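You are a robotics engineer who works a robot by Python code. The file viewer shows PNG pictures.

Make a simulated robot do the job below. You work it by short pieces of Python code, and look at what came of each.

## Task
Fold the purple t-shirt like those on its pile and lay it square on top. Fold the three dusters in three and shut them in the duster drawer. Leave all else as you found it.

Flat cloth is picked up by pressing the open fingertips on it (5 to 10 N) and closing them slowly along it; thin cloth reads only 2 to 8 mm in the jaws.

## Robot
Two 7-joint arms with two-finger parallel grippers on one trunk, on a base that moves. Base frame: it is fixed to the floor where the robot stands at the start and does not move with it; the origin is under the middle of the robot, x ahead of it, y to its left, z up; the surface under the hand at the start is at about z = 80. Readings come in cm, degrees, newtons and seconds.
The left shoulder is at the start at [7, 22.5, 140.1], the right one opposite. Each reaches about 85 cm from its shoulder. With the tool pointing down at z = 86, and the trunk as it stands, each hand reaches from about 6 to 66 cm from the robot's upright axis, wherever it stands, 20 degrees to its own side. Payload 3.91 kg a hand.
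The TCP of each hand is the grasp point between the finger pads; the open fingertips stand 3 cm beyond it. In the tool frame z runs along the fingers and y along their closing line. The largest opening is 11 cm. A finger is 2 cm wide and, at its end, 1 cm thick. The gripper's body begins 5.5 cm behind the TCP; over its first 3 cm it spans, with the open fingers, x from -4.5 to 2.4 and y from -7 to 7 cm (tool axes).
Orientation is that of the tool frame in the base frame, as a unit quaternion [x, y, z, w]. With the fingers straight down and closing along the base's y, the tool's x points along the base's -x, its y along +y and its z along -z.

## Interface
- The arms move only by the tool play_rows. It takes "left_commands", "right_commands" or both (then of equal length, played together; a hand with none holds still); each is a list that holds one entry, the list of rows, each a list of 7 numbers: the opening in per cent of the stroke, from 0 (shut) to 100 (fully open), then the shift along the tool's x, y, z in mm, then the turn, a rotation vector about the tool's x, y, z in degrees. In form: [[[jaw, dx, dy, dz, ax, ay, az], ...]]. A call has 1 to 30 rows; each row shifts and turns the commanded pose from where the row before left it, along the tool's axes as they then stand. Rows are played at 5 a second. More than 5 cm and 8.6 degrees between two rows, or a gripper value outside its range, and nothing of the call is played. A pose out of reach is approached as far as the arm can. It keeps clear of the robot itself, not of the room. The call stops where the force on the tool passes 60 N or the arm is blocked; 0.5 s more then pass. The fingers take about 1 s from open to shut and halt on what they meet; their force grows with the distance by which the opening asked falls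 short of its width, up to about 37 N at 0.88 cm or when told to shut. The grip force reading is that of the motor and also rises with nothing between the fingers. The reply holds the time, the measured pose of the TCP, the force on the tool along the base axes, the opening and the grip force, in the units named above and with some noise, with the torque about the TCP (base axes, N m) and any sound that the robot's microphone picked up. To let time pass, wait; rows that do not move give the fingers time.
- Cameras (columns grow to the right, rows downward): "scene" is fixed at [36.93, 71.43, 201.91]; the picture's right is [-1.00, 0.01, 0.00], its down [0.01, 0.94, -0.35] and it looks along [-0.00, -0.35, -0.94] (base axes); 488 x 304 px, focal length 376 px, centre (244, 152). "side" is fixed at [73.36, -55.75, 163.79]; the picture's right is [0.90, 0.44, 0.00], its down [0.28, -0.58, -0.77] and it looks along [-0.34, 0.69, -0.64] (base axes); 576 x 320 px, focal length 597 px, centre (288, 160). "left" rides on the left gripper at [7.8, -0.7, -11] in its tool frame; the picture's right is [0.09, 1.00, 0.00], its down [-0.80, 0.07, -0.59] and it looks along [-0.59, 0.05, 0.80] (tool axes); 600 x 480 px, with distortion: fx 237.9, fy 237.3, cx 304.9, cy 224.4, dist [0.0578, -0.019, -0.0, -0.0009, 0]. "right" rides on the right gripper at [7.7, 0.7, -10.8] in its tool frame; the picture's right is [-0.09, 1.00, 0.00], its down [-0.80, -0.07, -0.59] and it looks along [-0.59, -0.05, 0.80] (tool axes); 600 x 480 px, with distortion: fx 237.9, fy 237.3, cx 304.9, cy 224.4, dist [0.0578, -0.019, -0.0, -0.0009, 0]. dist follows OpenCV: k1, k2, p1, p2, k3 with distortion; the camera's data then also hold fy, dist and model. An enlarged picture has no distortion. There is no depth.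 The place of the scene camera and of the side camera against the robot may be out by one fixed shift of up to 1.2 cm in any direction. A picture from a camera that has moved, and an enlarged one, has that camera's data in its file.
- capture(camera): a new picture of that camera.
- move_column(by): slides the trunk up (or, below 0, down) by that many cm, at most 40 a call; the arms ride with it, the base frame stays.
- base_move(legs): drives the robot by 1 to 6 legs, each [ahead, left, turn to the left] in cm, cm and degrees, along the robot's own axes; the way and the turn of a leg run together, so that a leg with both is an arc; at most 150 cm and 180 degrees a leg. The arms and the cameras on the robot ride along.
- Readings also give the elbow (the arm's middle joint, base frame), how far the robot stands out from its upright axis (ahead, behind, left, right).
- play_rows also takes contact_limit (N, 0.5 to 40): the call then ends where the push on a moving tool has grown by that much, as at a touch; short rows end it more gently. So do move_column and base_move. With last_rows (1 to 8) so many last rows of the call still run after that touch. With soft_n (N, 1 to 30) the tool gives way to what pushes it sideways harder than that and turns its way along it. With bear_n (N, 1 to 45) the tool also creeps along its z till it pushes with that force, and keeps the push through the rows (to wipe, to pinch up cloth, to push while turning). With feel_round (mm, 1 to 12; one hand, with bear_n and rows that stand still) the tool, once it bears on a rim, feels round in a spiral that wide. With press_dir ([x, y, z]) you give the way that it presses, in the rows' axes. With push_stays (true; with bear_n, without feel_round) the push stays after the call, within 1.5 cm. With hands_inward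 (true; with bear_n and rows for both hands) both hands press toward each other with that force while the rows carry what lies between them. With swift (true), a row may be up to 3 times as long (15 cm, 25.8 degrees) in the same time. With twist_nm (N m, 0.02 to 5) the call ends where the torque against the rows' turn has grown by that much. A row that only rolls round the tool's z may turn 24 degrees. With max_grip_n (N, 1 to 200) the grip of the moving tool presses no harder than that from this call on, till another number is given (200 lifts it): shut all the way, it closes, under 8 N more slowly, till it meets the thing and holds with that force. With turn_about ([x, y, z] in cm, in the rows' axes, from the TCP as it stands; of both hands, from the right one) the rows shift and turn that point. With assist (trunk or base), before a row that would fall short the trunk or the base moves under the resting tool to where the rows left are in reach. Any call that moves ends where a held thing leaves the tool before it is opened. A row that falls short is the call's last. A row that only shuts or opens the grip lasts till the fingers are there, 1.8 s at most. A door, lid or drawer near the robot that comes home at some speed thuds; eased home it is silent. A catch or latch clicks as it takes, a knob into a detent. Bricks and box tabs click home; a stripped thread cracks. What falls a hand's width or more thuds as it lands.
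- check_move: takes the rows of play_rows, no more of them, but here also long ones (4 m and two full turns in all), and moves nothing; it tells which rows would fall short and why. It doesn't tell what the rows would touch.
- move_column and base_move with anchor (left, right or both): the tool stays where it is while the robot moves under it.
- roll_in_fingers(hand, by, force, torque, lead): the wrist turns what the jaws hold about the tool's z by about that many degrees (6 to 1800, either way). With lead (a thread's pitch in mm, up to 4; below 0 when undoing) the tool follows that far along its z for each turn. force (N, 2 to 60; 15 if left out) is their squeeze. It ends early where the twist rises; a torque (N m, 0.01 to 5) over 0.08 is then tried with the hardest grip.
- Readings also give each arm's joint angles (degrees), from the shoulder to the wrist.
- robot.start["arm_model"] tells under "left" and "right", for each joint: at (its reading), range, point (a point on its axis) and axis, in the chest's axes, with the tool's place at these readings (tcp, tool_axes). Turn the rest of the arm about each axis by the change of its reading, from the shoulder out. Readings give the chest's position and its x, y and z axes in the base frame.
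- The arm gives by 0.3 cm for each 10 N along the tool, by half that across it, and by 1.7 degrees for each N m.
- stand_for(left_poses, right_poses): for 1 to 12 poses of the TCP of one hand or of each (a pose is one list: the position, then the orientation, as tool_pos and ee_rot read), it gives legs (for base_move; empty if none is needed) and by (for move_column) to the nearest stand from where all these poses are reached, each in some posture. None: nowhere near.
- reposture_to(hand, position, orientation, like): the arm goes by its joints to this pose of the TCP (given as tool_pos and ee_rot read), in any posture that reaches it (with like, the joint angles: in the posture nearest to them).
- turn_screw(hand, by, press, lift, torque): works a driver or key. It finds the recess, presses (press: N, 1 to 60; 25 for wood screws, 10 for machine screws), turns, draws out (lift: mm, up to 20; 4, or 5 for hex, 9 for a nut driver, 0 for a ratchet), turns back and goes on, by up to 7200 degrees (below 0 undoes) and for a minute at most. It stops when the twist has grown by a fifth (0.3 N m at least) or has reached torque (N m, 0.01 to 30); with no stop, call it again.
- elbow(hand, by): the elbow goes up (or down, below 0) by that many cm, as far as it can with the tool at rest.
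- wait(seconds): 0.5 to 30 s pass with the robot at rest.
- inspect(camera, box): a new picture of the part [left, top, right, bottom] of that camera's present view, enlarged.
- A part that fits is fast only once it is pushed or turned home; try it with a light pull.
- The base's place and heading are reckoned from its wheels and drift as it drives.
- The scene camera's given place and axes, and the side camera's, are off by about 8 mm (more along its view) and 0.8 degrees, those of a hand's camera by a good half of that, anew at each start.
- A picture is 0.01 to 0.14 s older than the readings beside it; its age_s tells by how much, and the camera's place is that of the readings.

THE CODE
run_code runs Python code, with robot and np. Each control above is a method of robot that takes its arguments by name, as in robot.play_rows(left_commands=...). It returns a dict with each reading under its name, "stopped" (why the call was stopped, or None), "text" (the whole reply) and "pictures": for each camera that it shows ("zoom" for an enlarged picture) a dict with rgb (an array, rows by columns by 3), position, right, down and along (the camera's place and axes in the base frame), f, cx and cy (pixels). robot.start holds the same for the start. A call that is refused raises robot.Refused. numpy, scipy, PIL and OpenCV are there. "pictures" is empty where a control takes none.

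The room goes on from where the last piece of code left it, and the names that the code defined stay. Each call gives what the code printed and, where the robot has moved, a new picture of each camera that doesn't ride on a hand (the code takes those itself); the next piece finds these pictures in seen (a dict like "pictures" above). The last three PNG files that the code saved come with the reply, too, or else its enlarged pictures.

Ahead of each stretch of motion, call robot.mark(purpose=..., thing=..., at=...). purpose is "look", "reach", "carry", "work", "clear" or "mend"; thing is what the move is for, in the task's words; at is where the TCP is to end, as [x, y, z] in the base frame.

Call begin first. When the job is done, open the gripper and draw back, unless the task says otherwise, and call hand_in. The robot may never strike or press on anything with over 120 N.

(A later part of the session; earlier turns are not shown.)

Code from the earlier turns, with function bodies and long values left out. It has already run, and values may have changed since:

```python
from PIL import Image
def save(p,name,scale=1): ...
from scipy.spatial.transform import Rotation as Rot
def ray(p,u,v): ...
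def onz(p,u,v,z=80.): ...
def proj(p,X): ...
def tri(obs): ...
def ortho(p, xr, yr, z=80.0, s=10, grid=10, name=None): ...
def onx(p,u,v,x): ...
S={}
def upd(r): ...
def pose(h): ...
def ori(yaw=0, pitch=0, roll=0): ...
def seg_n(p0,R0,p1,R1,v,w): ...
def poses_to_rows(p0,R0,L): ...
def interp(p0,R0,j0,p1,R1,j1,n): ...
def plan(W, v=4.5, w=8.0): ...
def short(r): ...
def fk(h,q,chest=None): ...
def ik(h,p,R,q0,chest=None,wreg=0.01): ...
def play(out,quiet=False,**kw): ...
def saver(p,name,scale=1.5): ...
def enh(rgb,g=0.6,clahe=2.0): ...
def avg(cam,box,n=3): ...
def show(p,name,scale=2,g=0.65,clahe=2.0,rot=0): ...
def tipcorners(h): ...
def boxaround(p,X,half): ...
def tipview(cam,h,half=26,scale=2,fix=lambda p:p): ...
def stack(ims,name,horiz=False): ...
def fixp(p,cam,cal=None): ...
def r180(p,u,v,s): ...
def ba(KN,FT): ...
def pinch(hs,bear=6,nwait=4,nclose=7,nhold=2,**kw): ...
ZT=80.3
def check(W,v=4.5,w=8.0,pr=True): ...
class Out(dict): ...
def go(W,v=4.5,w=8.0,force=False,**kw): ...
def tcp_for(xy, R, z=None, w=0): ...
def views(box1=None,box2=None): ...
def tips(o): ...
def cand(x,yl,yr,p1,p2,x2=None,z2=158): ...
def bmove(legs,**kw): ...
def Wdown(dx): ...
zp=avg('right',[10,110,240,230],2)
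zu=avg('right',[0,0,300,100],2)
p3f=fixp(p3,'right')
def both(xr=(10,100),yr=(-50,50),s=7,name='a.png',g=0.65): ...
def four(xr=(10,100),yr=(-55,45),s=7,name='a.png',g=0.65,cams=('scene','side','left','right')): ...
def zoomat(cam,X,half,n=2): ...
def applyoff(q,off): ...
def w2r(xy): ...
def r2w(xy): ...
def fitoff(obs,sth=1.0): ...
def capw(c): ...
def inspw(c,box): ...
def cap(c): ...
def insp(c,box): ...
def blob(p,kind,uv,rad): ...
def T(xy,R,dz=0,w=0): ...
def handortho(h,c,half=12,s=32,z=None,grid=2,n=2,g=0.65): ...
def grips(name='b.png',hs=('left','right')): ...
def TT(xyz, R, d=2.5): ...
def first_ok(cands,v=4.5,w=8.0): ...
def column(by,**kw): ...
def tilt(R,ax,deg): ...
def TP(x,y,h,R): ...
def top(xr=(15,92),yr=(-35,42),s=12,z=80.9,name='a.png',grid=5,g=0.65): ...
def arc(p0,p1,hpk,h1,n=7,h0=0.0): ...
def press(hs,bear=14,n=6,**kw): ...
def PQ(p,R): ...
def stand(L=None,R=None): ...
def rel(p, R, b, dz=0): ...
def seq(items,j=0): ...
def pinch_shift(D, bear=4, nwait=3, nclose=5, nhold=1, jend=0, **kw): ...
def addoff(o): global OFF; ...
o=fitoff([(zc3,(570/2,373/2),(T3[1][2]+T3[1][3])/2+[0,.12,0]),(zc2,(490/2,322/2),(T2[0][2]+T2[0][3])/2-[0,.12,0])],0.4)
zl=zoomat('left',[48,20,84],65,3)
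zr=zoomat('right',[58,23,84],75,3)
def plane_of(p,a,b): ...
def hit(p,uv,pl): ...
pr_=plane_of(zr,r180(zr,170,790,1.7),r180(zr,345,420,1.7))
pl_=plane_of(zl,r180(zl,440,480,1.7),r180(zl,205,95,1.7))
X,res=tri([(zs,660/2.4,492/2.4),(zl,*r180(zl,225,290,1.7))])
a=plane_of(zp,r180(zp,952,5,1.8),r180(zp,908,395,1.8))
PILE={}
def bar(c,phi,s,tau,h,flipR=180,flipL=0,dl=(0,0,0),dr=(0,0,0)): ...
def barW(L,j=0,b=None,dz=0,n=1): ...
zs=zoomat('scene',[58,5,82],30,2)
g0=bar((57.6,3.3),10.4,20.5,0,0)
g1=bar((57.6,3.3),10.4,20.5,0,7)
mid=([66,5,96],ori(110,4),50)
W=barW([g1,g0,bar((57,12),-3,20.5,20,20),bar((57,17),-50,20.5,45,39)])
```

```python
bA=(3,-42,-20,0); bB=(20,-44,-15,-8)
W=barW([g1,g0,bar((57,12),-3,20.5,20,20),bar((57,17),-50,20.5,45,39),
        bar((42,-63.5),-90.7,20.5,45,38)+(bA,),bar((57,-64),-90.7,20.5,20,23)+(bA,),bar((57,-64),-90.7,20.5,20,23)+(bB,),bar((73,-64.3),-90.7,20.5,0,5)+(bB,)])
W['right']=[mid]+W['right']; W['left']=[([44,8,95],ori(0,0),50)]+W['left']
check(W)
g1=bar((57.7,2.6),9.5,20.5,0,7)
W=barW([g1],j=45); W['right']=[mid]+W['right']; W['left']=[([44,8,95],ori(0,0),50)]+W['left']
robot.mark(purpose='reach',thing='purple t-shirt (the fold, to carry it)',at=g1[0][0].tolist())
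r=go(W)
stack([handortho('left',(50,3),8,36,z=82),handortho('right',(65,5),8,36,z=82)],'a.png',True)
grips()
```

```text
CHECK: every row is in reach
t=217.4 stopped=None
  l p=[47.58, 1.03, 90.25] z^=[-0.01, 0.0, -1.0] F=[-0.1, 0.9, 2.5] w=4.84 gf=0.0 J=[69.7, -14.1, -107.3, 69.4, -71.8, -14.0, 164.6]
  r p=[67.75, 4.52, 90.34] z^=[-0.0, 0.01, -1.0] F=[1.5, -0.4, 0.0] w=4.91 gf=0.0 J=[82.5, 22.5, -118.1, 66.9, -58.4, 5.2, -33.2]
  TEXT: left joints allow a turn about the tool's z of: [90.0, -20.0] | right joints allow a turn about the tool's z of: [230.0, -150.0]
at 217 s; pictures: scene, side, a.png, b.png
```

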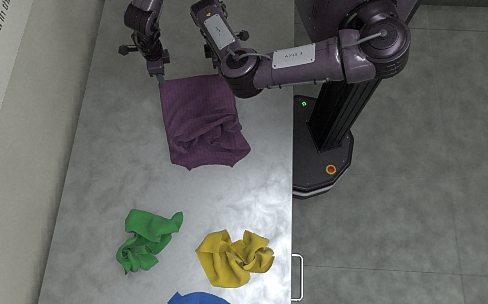

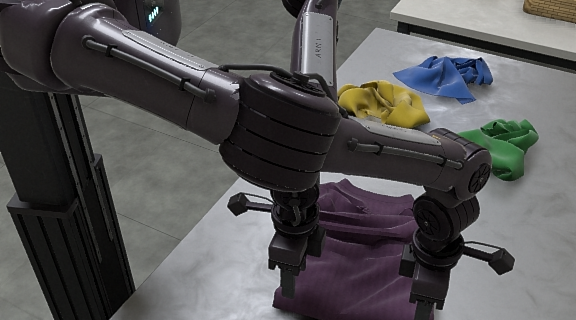

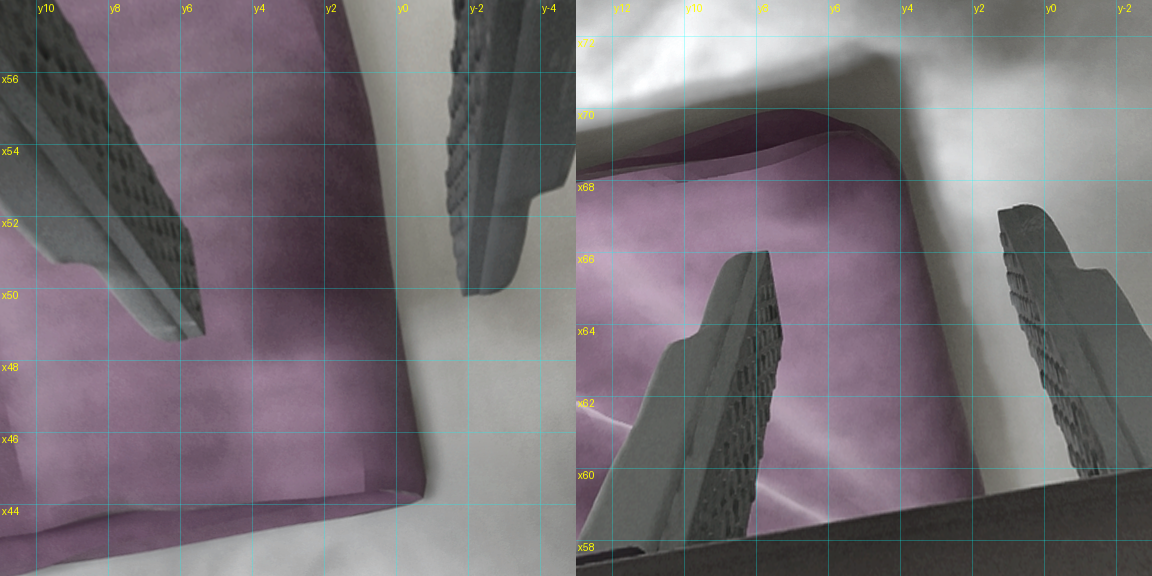

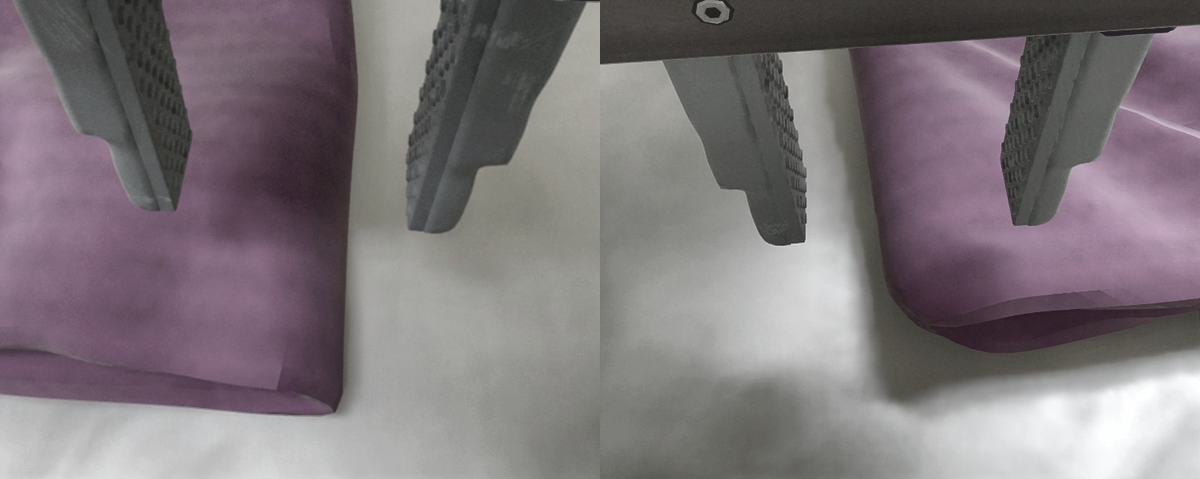

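```python
def edge_rows(h,xy,ud,R,w0,wend=0.9,n=5,h0=0.1,keep=0.8):
    # ud: unit vector from the outer finger to the inner; xy: centre when open; outer fingertip stays at height h0
    ud=np.array([ud[0],ud[1],0.]); s=abs(R.apply([0,1,0])[2]); L=[]
    for i in range(n+1):
        w=w0+(wend-w0)*i/n; c=np.array([xy[0],xy[1],0])+ud*(w0-w)/2*keep
        L.append((TP(c[0],c[1],h0+(w/2+0.8)*s+abs(R.apply([1,0,0])[2]),R),R,w/11*100))
    L[-1]=L[-1][:2]+(0,)
    return L
phi=10.5; d=np.array([np.cos(np.radians(phi)),np.sin(np.radians(phi)),0]); u=np.array([-d[1],d[0]])
Rl=tilt(ori(phi,0),d,12); Rr=tilt(ori(phi+180,0),d,12)
EL=edge_rows('left',(47.2,0.9),u,Rl,4.6); ER=edge_rows('right',(66.5,4.7),u,Rr,4.6)
W={'left':[(EL[0][0]+[0,0,3],Rl,42),EL[0]+(3,)],'right':[(ER[0][0]+[0,0,3],Rr,42),ER[0]+(3,)]}
r=go(W)
grips('a.png')
robot.mark(purpose='work',thing='purple t-shirt (pinch the fold)',at=EL[-1][0].tolist())
o=Out({'left':EL[1:]+[EL[-1]]*3,'right':ER[1:]+[ER[-1]]*3})
if check(o): r=play(o,max_grip_n=10)
grips()
```

```text
CHECK: left hand would fall short: row 1, 2, 3, 4, 5 (row 1: the arm would meet the robot's body; short by 0.5 cm and 2.0 degrees; no clear posture reaches the last pose from here; it does with the base -7.1 cm ahead and -7.1 to the left; it does with the tool turned by [-15.0, -3.0, 0.0] degrees about the base axes; with assist the robot looks for a place from which the rows are in reach)
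Traceback (most recent call last):
  File "code90", line 14, in <module>
    r=go(W)
  File "code20", line 15, in go
    check(W,v,w); raise RuntimeError('not in reach, nothing moved')
                  ^^^^^^^^^^^^^^^^^^^^^^^^^^^^^^^^^^^^^^^^^^^^^^^^^
RuntimeError: not in reach, nothing moved
at 217 s; pictures: scene, side
```

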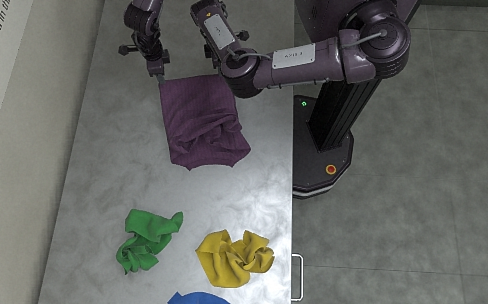

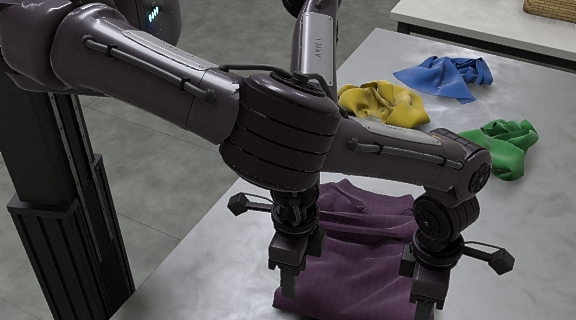

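```python
for tl,pt in[(6,0),(3,0),(3,-5),(0,0)]:
    Rl=tilt(ori(phi-3,pt),d,tl); EL=edge_rows('left',(47.2,0.9),u,Rl,4.6,h0=0.1 if tl>4 else 0.2)
    W={'left':[(EL[0][0]+[0,0,3],Rl,42),EL[0]+(3,)],'right':[(ER[0][0]+[0,0,3],Rr,42),ER[0]+(3,)]}
    if check(W,pr=False): print('ok',tl,pt); break
r=go(W)
grips('a.png')
robot.mark(purpose='work',thing='purple t-shirt (pinch the fold)',at=EL[-1][0].tolist())
o=Out({'left':EL[1:]+[EL[-1]]*3,'right':ER[1:]+[ER[-1]]*3})
if check(o): r=play(o,max_grip_n=10)
grips()
```

```text
ok 0 0
t=218.8 stopped=None
  l p=[47.27, 0.84, 83.78] z^=[0.0, 0.01, -1.0] F=[0.9, 2.3, 9.1] w=4.55 gf=0.9 J=[58.7, -15.5, -106.6, 57.6, -67.2, -21.8, 152.3]
  r p=[66.66, 3.97, 83.99] z^=[-0.04, 0.2, -0.98] F=[0.1, -0.1, 1.5] w=4.62 gf=0.5 J=[73.5, 27.2, -117.1, 63.7, -43.5, 8.8, -40.8]
  TEXT: left joints allow a turn about the tool's z of: [50.0, -40.0] | right joints allow a turn about the tool's z of: [330.0, -150.0]
CHECK: every row is in reach
t=221.3 stopped=None
  l p=[46.92, 2.38, 83.71] z^=[0.0, -0.01, -1.0] F=[0.2, 1.2, 14.9] w=1.61 gf=4.9 J=[57.7, -11.5, -104.5, 61.1, -67.2, -24.0, 150.6]
  r p=[66.37, 5.66, 83.76] z^=[-0.04, 0.21, -0.98] F=[-1.2, -2.0, 7.1] w=1.83 gf=5.6 J=[72.5, 24.8, -116.5, 61.8, -43.4, 8.5, -39.7]
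  TEXT: left joints allow a turn about the tool's z of: [100.0, -50.0] | right joints allow a turn about the tool's z of: [330.0, -150.0]
at 221 s; pictures: scene, side, a.png, b.png
```

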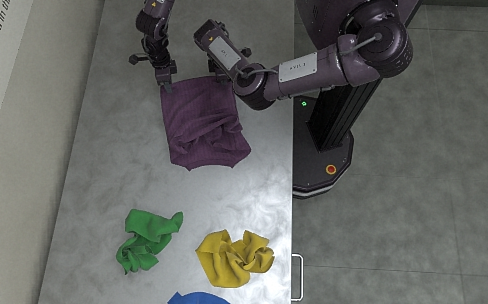

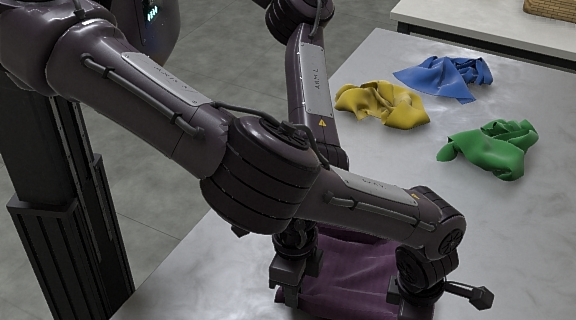

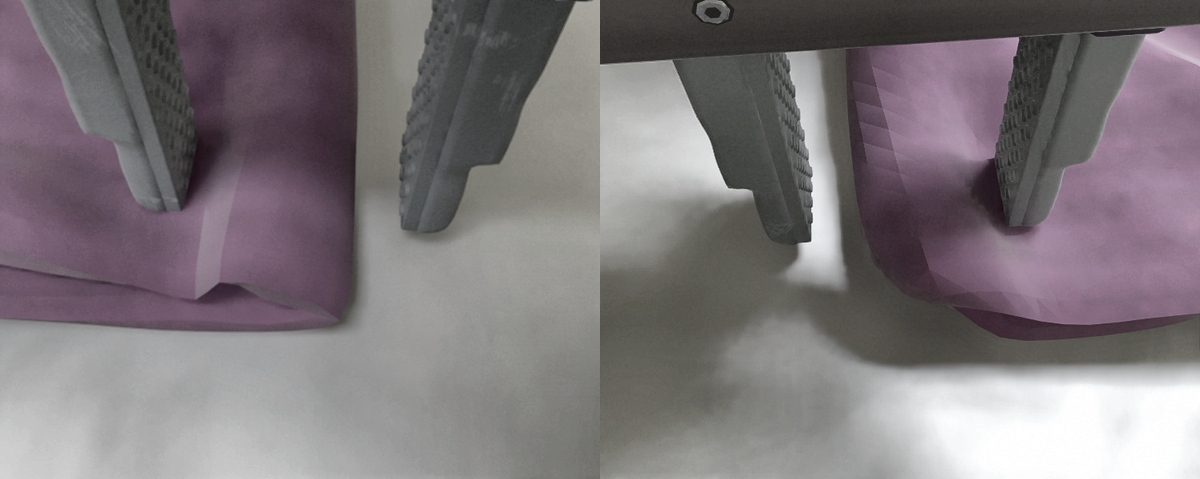

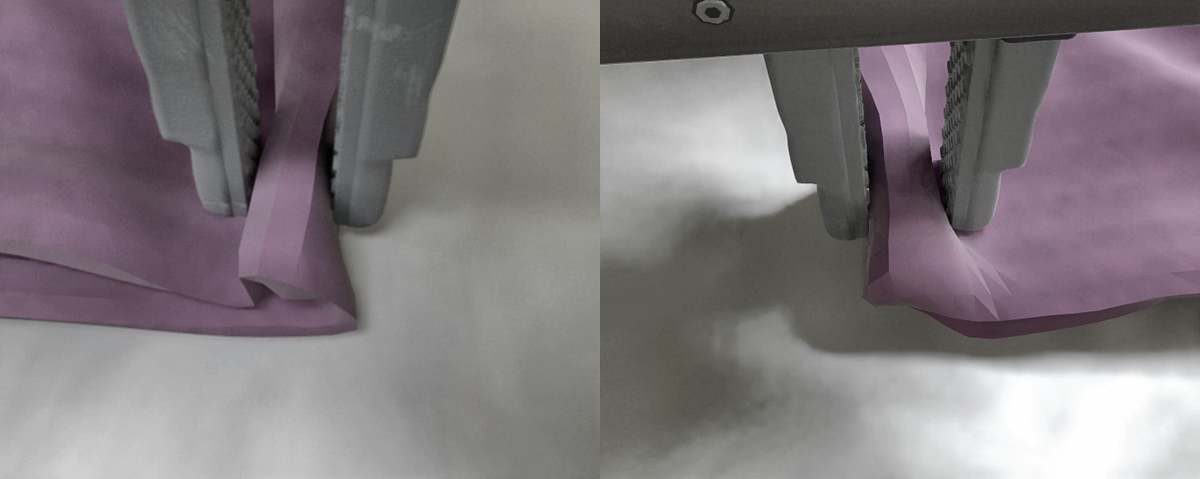

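```python
pL,RL=pose('left'); pR,RR=pose('right')
o={'left':[(pL+[0,0,0.15],RL,0)]*4,'right':[(pR+[0,0,0.05],RR,0)]*4}
r=play(o,max_grip_n=12)
grips()
```

```text
t=223.4 stopped=None
  l p=[46.93, 2.21, 83.73] z^=[0.01, -0.01, -1.0] F=[1.4, 1.1, 11.5] w=0.9 gf=12.5 J=[57.7, -11.4, -104.5, 61.3, -66.9, -24.2, 150.5]
  r p=[66.37, 5.67, 83.88] z^=[-0.03, 0.2, -0.98] F=[0.1, -3.3, 8.0] w=1.25 gf=9.5 J=[72.7, 24.6, -116.4, 61.9, -43.8, 8.2, -39.5]
  TEXT: left joints allow a turn about the tool's z of: [100.0, -50.0] | right joints allow a turn about the tool's z of: [330.0, -150.0]
at 223 s; pictures: scene, side, b.png
```

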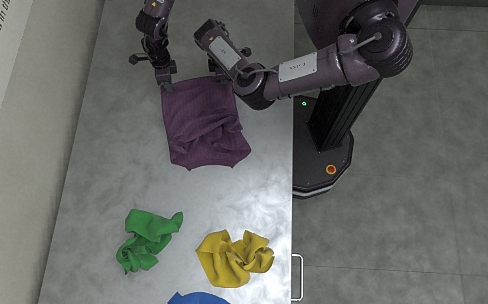

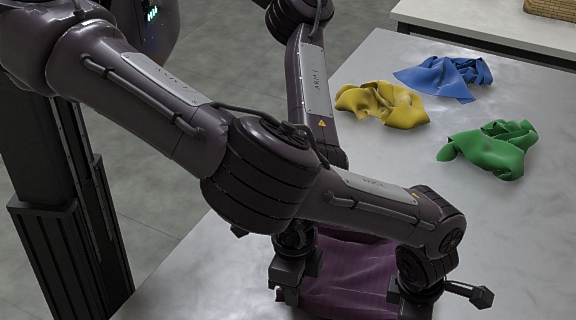

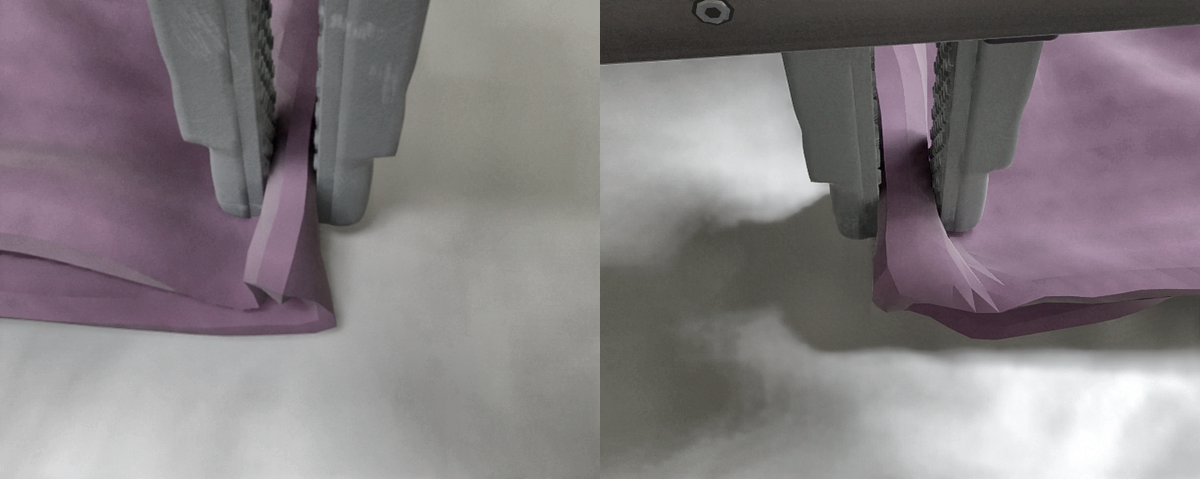

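```python
pL,RL=pose('left'); pR,RR=pose('right')
W=barW([bar((55.2,14),4,19.9,12,17),bar((55.5,20),-12,19.9,28,29),bar((57,18),-50,19.9,42,39)])
W['left']=[(pL+[-0.2,1.5,4],RL,0,2)]+W['left']; W['right']=[(pR+[-0.2,1.5,4],RR,0,2)]+W['right']
robot.mark(purpose='carry',thing='purple t-shirt',at=W['left'][-1][0].tolist())
r=go(W,v=3.0,w=5.0,max_grip_n=14)
views([130,20,300,170],[200,0,576,320])
stack([Image.fromarray(enh(cap(h)['rgb'])).rotate(180) for h in('left','right')],'c.png',True)
```

```text
t=228.2 stopped=None
  l p=[49.18, 24.5, 121.19] z^=[0.51, 0.43, -0.75] F=[1.0, 0.5, 1.9] w=0.79 gf=13.1 J=[145.6, 3.0, -122.0, 128.1, -68.2, 1.6, 135.5]
  r p=[61.83, 8.97, 121.28] z^=[0.51, 0.43, -0.74] F=[-1.0, 1.7, -1.9] w=0.62 gf=16.4 J=[98.4, 52.6, -86.4, 125.8, -68.4, -22.7, 48.2]
  TEXT: left joints allow a turn about the tool's z of: [250.0, -40.0] | right joints allow a turn about the tool's z of: [130.0, -230.0]
at 229 s; pictures: scene, side, a.png, b.png, c.png
```

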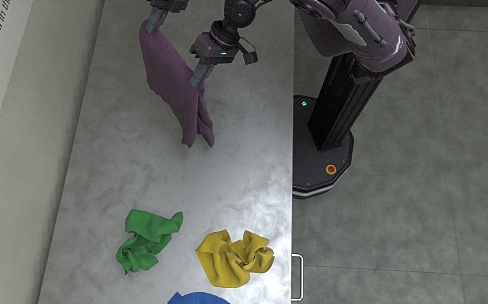

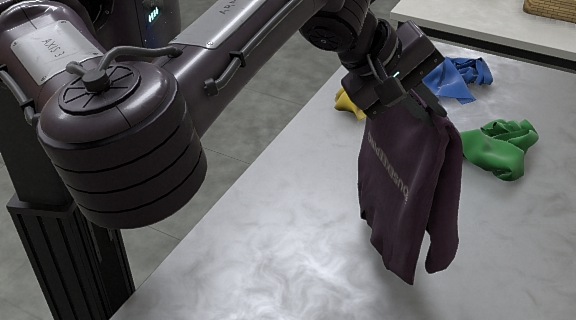

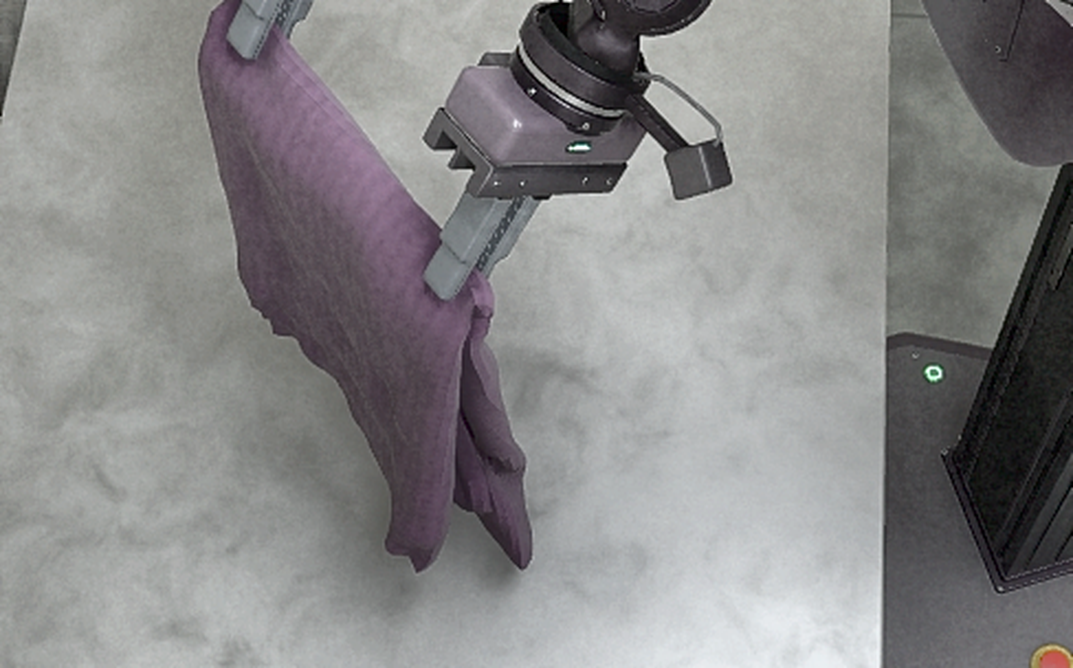

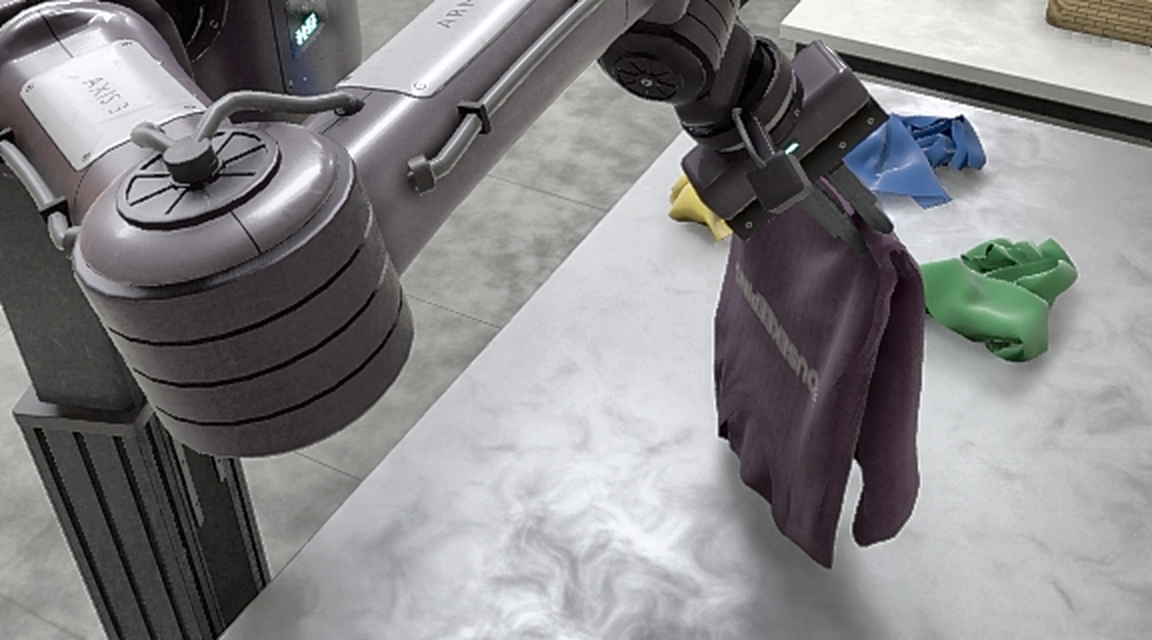

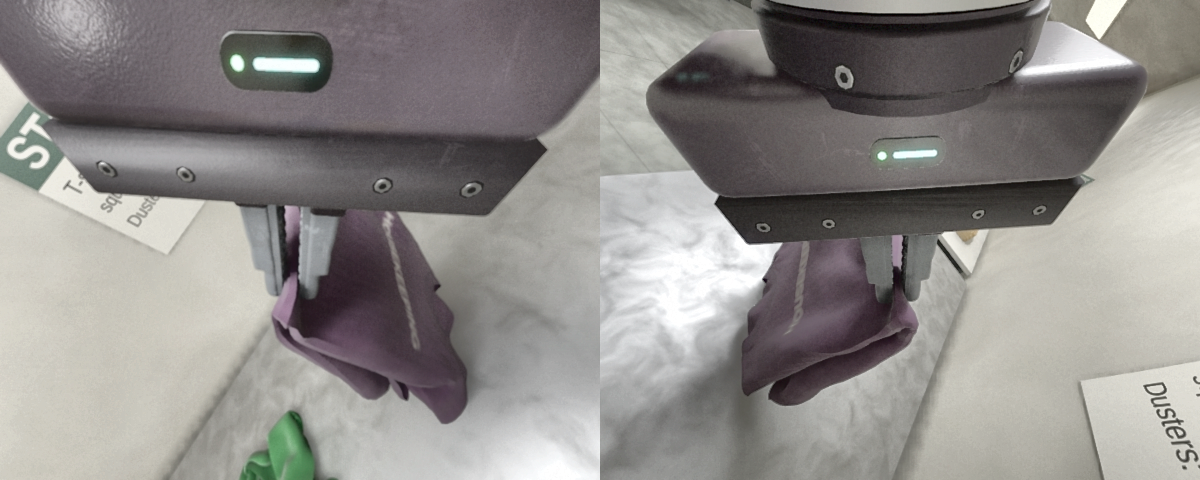

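```python
def leg_to(x,y,h):
    x0,y0,h0=S['robot x, y, heading']; dh=h-h0; m=np.radians(dh/2); k=np.sin(m)/m if abs(m)>1e-6 else 1
    v=Rot.from_euler('z',-(h0+dh/2),degrees=True).apply([x-x0,y-y0,0])/k; return [float(v[0]),float(v[1]),float(dh)]
robot.mark(purpose='carry',thing='purple t-shirt (to the pile)',at=[36,-54,125])
r=column(4)
L=leg_to(-7.5,-45,-21.8); print(L)
r=bmove([L])
pl=cap('left'); pr=cap('right')
stack([Image.fromarray(enh(p['rgb'])).rotate(180) for p in(pl,pr)],'c.png',True)
```

```text
t=230.3 stopped=None
  l p=[49.33, 24.47, 125.09] z^=[0.5, 0.43, -0.75] F=[-1.2, -0.3, 1.8] w=0.79 gf=11.7 J=[145.4, 2.8, -122.1, 128.0, -68.3, 1.5, 135.6]
  r p=[61.95, 8.93, 125.14] z^=[0.51, 0.43, -0.74] F=[1.2, 1.6, 0.6] w=0.62 gf=16.0 J=[99.4, 52.7, -87.9, 125.9, -67.5, -22.5, 48.2]
  chest [10.88, 3.05, 140.23]
[-16.801119604776748, -49.04634584447151, -40.7]
t=233.8 stopped=None
  l p=[36.12, -53.73, 125.09] z^=[0.66, -0.0, -0.75] F=[0.8, 0.9, -0.7] w=0.77 gf=12.3 J=[145.5, 3.2, -122.1, 128.3, -68.1, 1.3, 135.2]
  r p=[35.66, -73.69, 125.2] z^=[0.67, 0.0, -0.75] F=[-0.3, -0.5, -1.0] w=0.62 gf=16.3 J=[99.5, 52.4, -87.9, 126.0, -67.7, -22.6, 48.6]
  base [-7.64, -45.01, -21.8] chest [-7.05, -45.22, 140.23]
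at 234 s; pictures: scene, side, c.png
```

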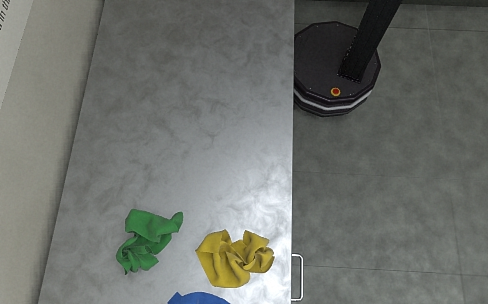

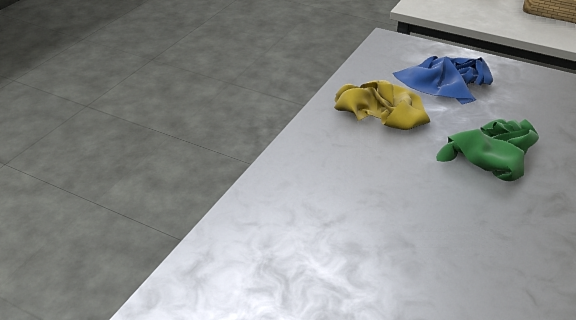

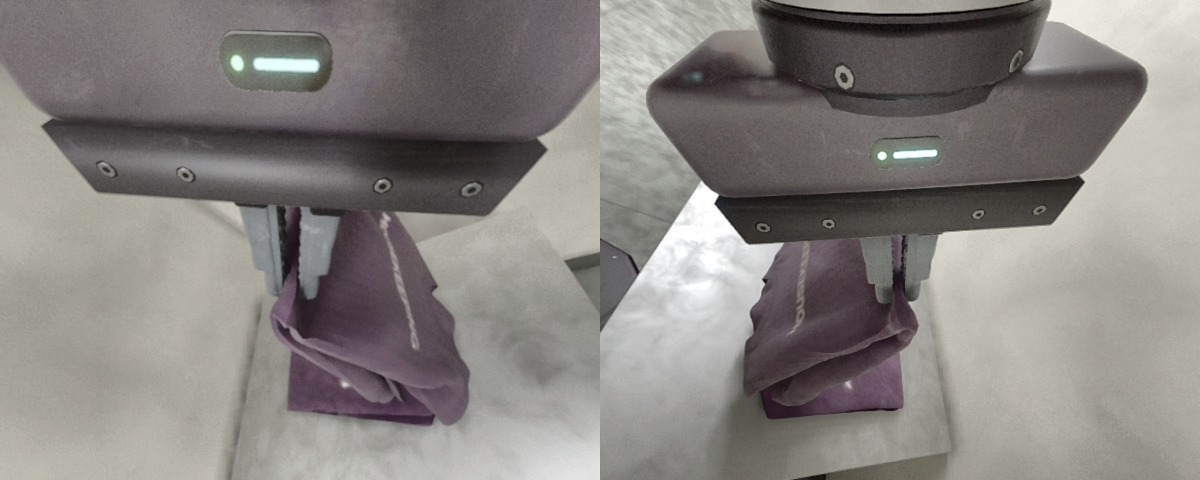

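```python
r=upd(robot.wait(seconds=1.0))
zl=avg('left',[110,30,350,200],3); zr=avg('right',[260,40,480,230],3)
stack([ortho(dict(z,rgb=enh(z['rgb'])),(30,82),(-90,-40),z=82.6,s=13,grid=5)[0] for z in(zl,zr)],'a.png',True)
show(zl,'b.png',1.5,rot=180); show(zr,'c.png',1.5,rot=180)
```

```text
at 238 s; pictures: scene, side, a.png, b.png, c.png
```

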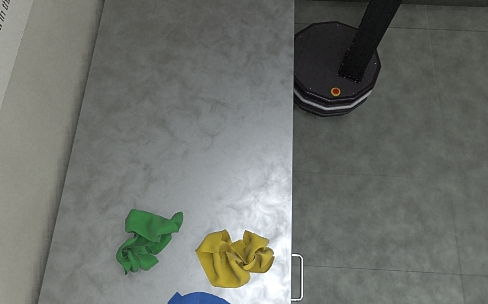

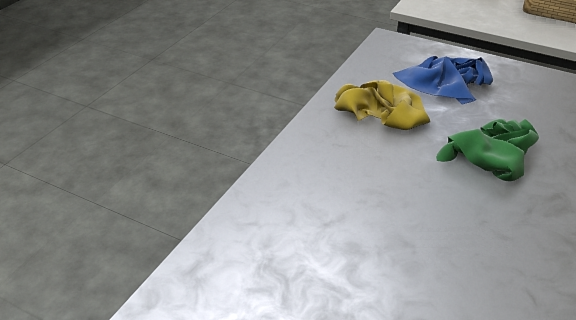

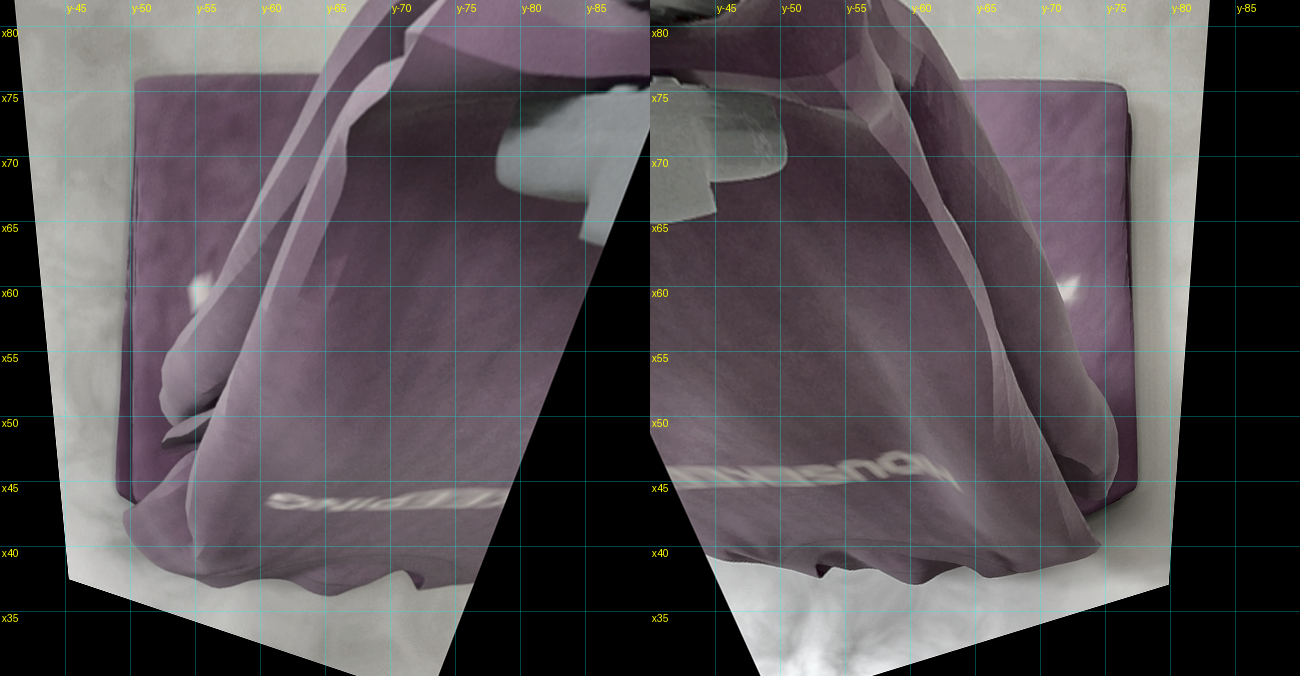

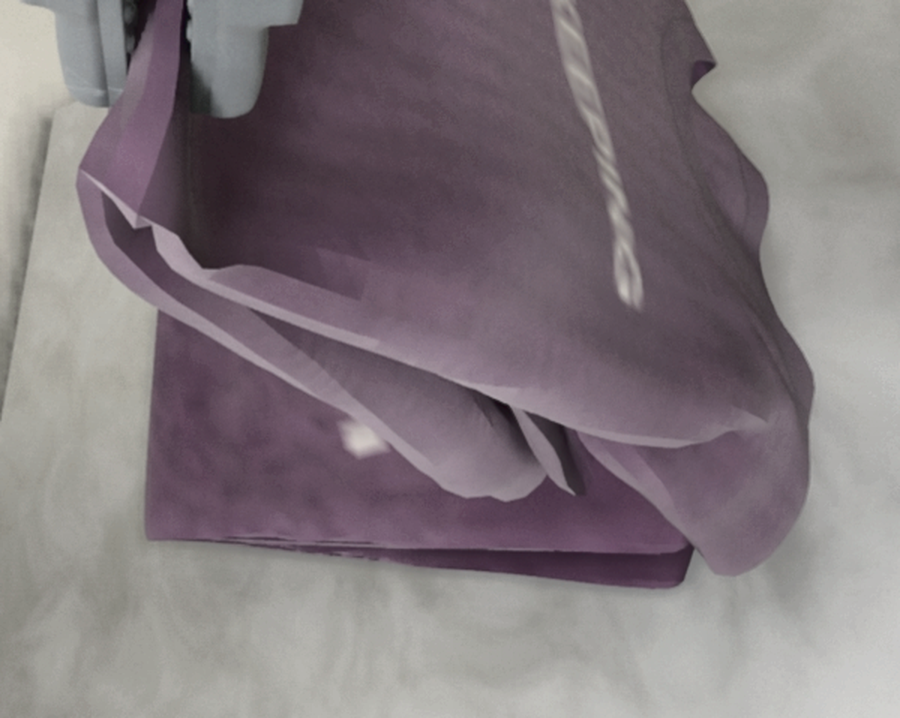

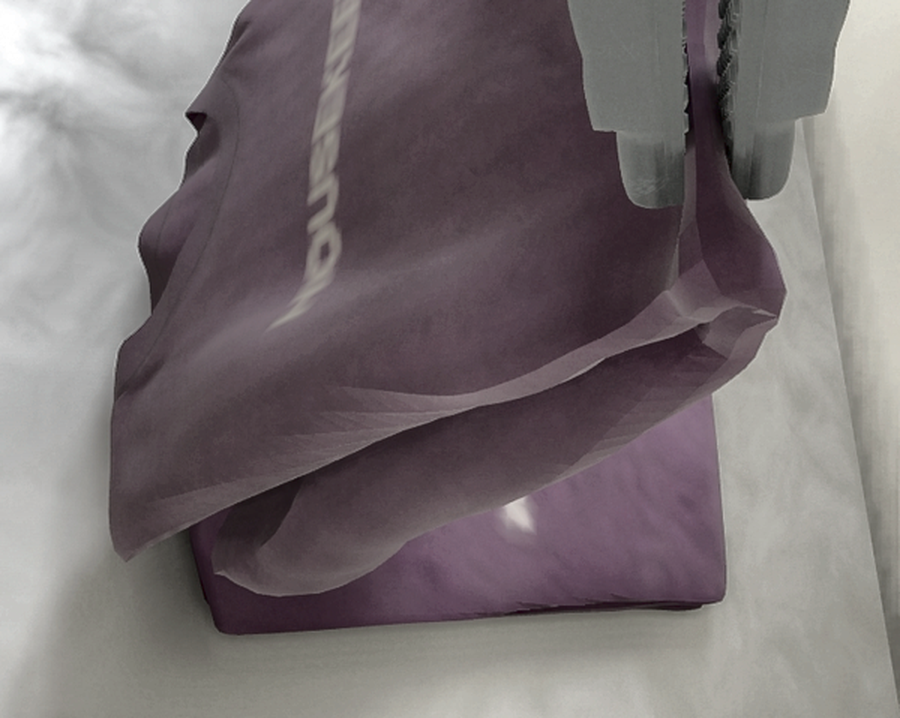

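```python
YC=-63.6; PH=-90.5
def lay(x,h,tau): return bar((x,YC),PH,19.9,tau,h)
A=[lay(39,35,42),lay(42.5,29,40),lay(52,21,35)]
for extra in ([],[lay(58,16.5,35)],[lay(62,13.5,40)]):
    print(len(extra),end=' '); check(barW(A+extra))
for bB in [(18,-46,-15,-10),(19,-48,-12,-8),(16,-48,-12,-14)]:
    print(bB,end=' '); check(barW(A+[lay(52,21,35)+(bB,),lay(62,13.5,20)+(bB,),lay(70,8,5)+(bB,),lay(74.2,5.2,-3)+(bB,)]))
```

```text
0 CHECK: every row is in reach
1 CHECK: every row is in reach
1 CHECK: every row is in reach
(18, -46, -15, -10) CHECK: left hand would fall short: row 14 (row 14: the arm would meet the robot's body; short by 1.0 cm and 0.0 degrees; another posture of the arm reaches the last pose; with assist the robot looks for a place from which the rows are in reach)
right hand would fall short: row 14 (row 14: joint 4 at its end (1 is at the shoulder); short by 1.0 cm and 0.0 degrees; another posture of the arm reaches the last pose; with assist the robot looks for a place from which the rows are in reach)
(19, -48, -12, -8) CHECK: left hand would fall short: row 15 (row 15: the arm would meet the robot's body; short by 2.5 cm and 1.0 degrees; another posture of the arm reaches the last pose; with assist the robot looks for a place from which the rows are in reach)
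right hand would fall short: row 15 (row 15: joint 4 at its end (1 is at the shoulder); short by 2.1 cm and 1.0 degrees; another posture of the arm reaches the last pose; with assist the robot looks for a place from which the rows are in reach)
(16, -48, -12, -14) CHECK: right hand would fall short: row 15 (row 15: joint 4 at its end (1 is at the shoulder); short by 1.6 cm and 0.0 degrees; another posture of the arm reaches the last pose; with assist the robot looks for a place from which the rows are in reach)
at 238 s; pictures: scene, side
```

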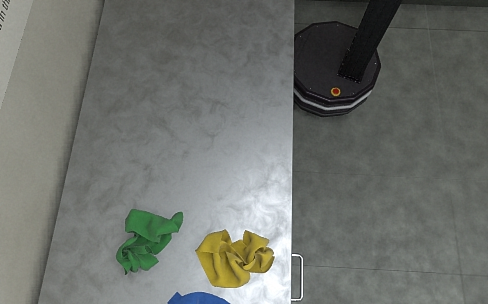

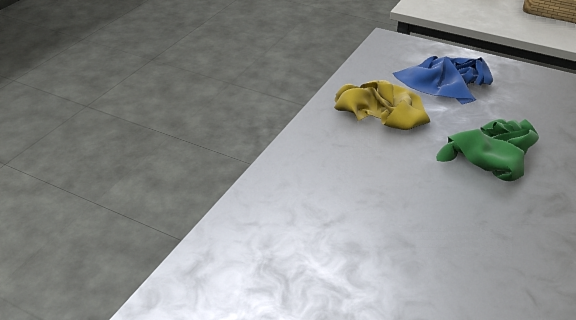

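```python
A2=A+[lay(61,14.5,38)]
for bB in [(19,-48,-12,0),(20,-50,-12,0),(18,-48,-14,-6)]:
    print(bB,end=' '); check(barW(A2+[lay(61,14.5,38)+(bB,),lay(68,9.5,15)+(bB,),lay(74.2,5.2,0)+(bB,)]))
W=barW([lay(39,35,42),lay(42.5,29,40)])
robot.mark(purpose='carry',thing='purple t-shirt (lay it on the pile)',at=W['left'][-1][0].tolist())
r=go(W,v=2.0)
zl=avg('left',[60,0,380,230],2); zr=avg('right',[240,0,540,230],2)
show(zl,'b.png',1.3,rot=180); show(zr,'c.png',1.3,rot=180)
```

```text
(19, -48, -12, 0) CHECK: every row is in reach
(20, -50, -12, 0) CHECK: every row is in reach
(18, -48, -14, -6) CHECK: every row is in reach
t=239.7 stopped=None
  l p=[40.57, -53.58, 111.61] z^=[0.64, -0.0, -0.76] F=[1.2, 0.8, 0.5] w=0.77 gf=12.1 J=[119.8, 2.1, -134.1, 116.6, -65.6, -21.3, 130.7]
  r p=[40.45, -73.51, 111.6] z^=[0.65, -0.0, -0.76] F=[-0.4, 0.9, -0.3] w=0.62 gf=15.9 J=[83.8, 44.9, -97.7, 110.7, -46.1, -33.9, 31.1]
  TEXT: left joints allow a turn about the tool's z of: [310.0, -50.0] | right joints allow a turn about the tool's z of: [270.0, -230.0]
at 240 s; pictures: scene, side, b.png, c.png
```

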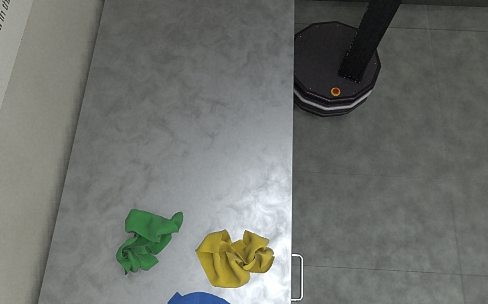

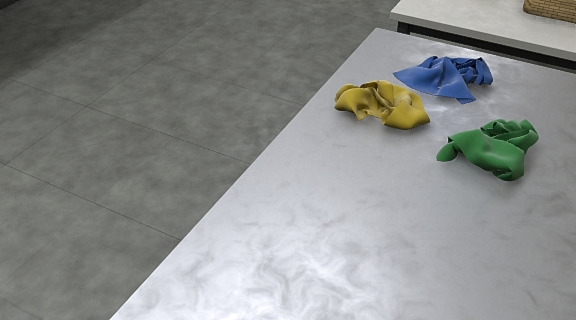

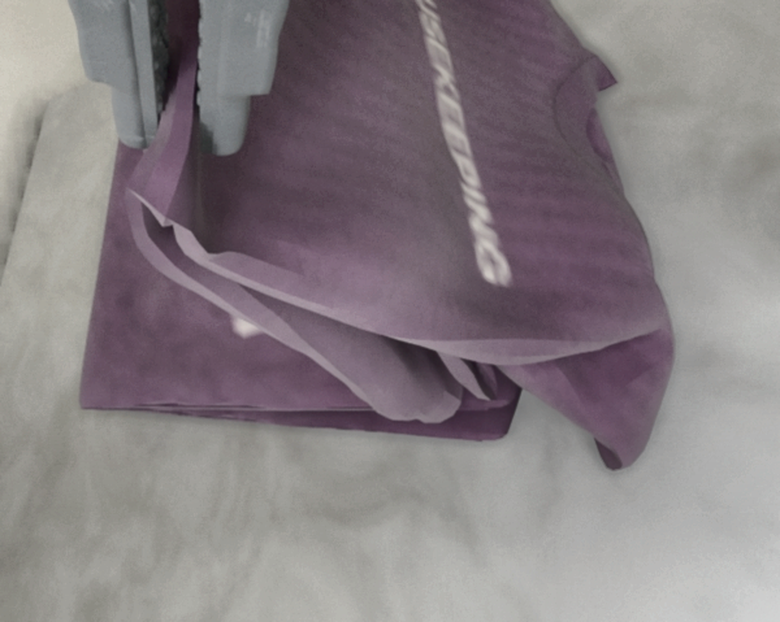

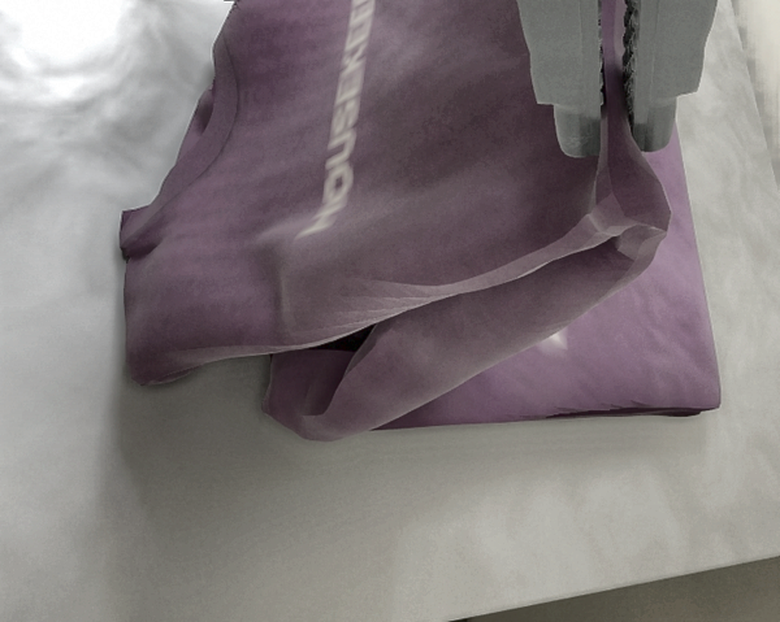

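```python
W=barW([lay(48,27.5,39),lay(54,22,38),lay(61,15.5,38)])
robot.mark(purpose='carry',thing='purple t-shirt (lay it on the pile)',at=W['left'][-1][0].tolist())
r=go(W,v=2.0)
pl=cap('left'); pr=cap('right')
stack([Image.fromarray(enh(p['rgb'])).rotate(180).resize((750,600),Image.LANCZOS) for p in(pl,pr)],'c.png',True)
```

```text
t=243.7 stopped=None
  l p=[59.28, -53.75, 98.01] z^=[0.61, -0.01, -0.79] F=[0.5, 1.5, 0.9] w=0.77 gf=12.4 J=[84.9, 17.6, -123.4, 69.4, -45.5, -30.0, 74.5]
  r p=[59.13, -73.73, 98.14] z^=[0.61, -0.01, -0.79] F=[0.9, 1.5, -0.4] w=0.62 gf=15.7 J=[71.9, 5.3, -102.1, 40.2, -30.3, -10.9, 11.1]
  TEXT: left joints allow a turn about the tool's z of: [260.0, -260.0] | right joints allow a turn about the tool's z of: [240.0, -220.0]
at 244 s; pictures: scene, side, c.png
```

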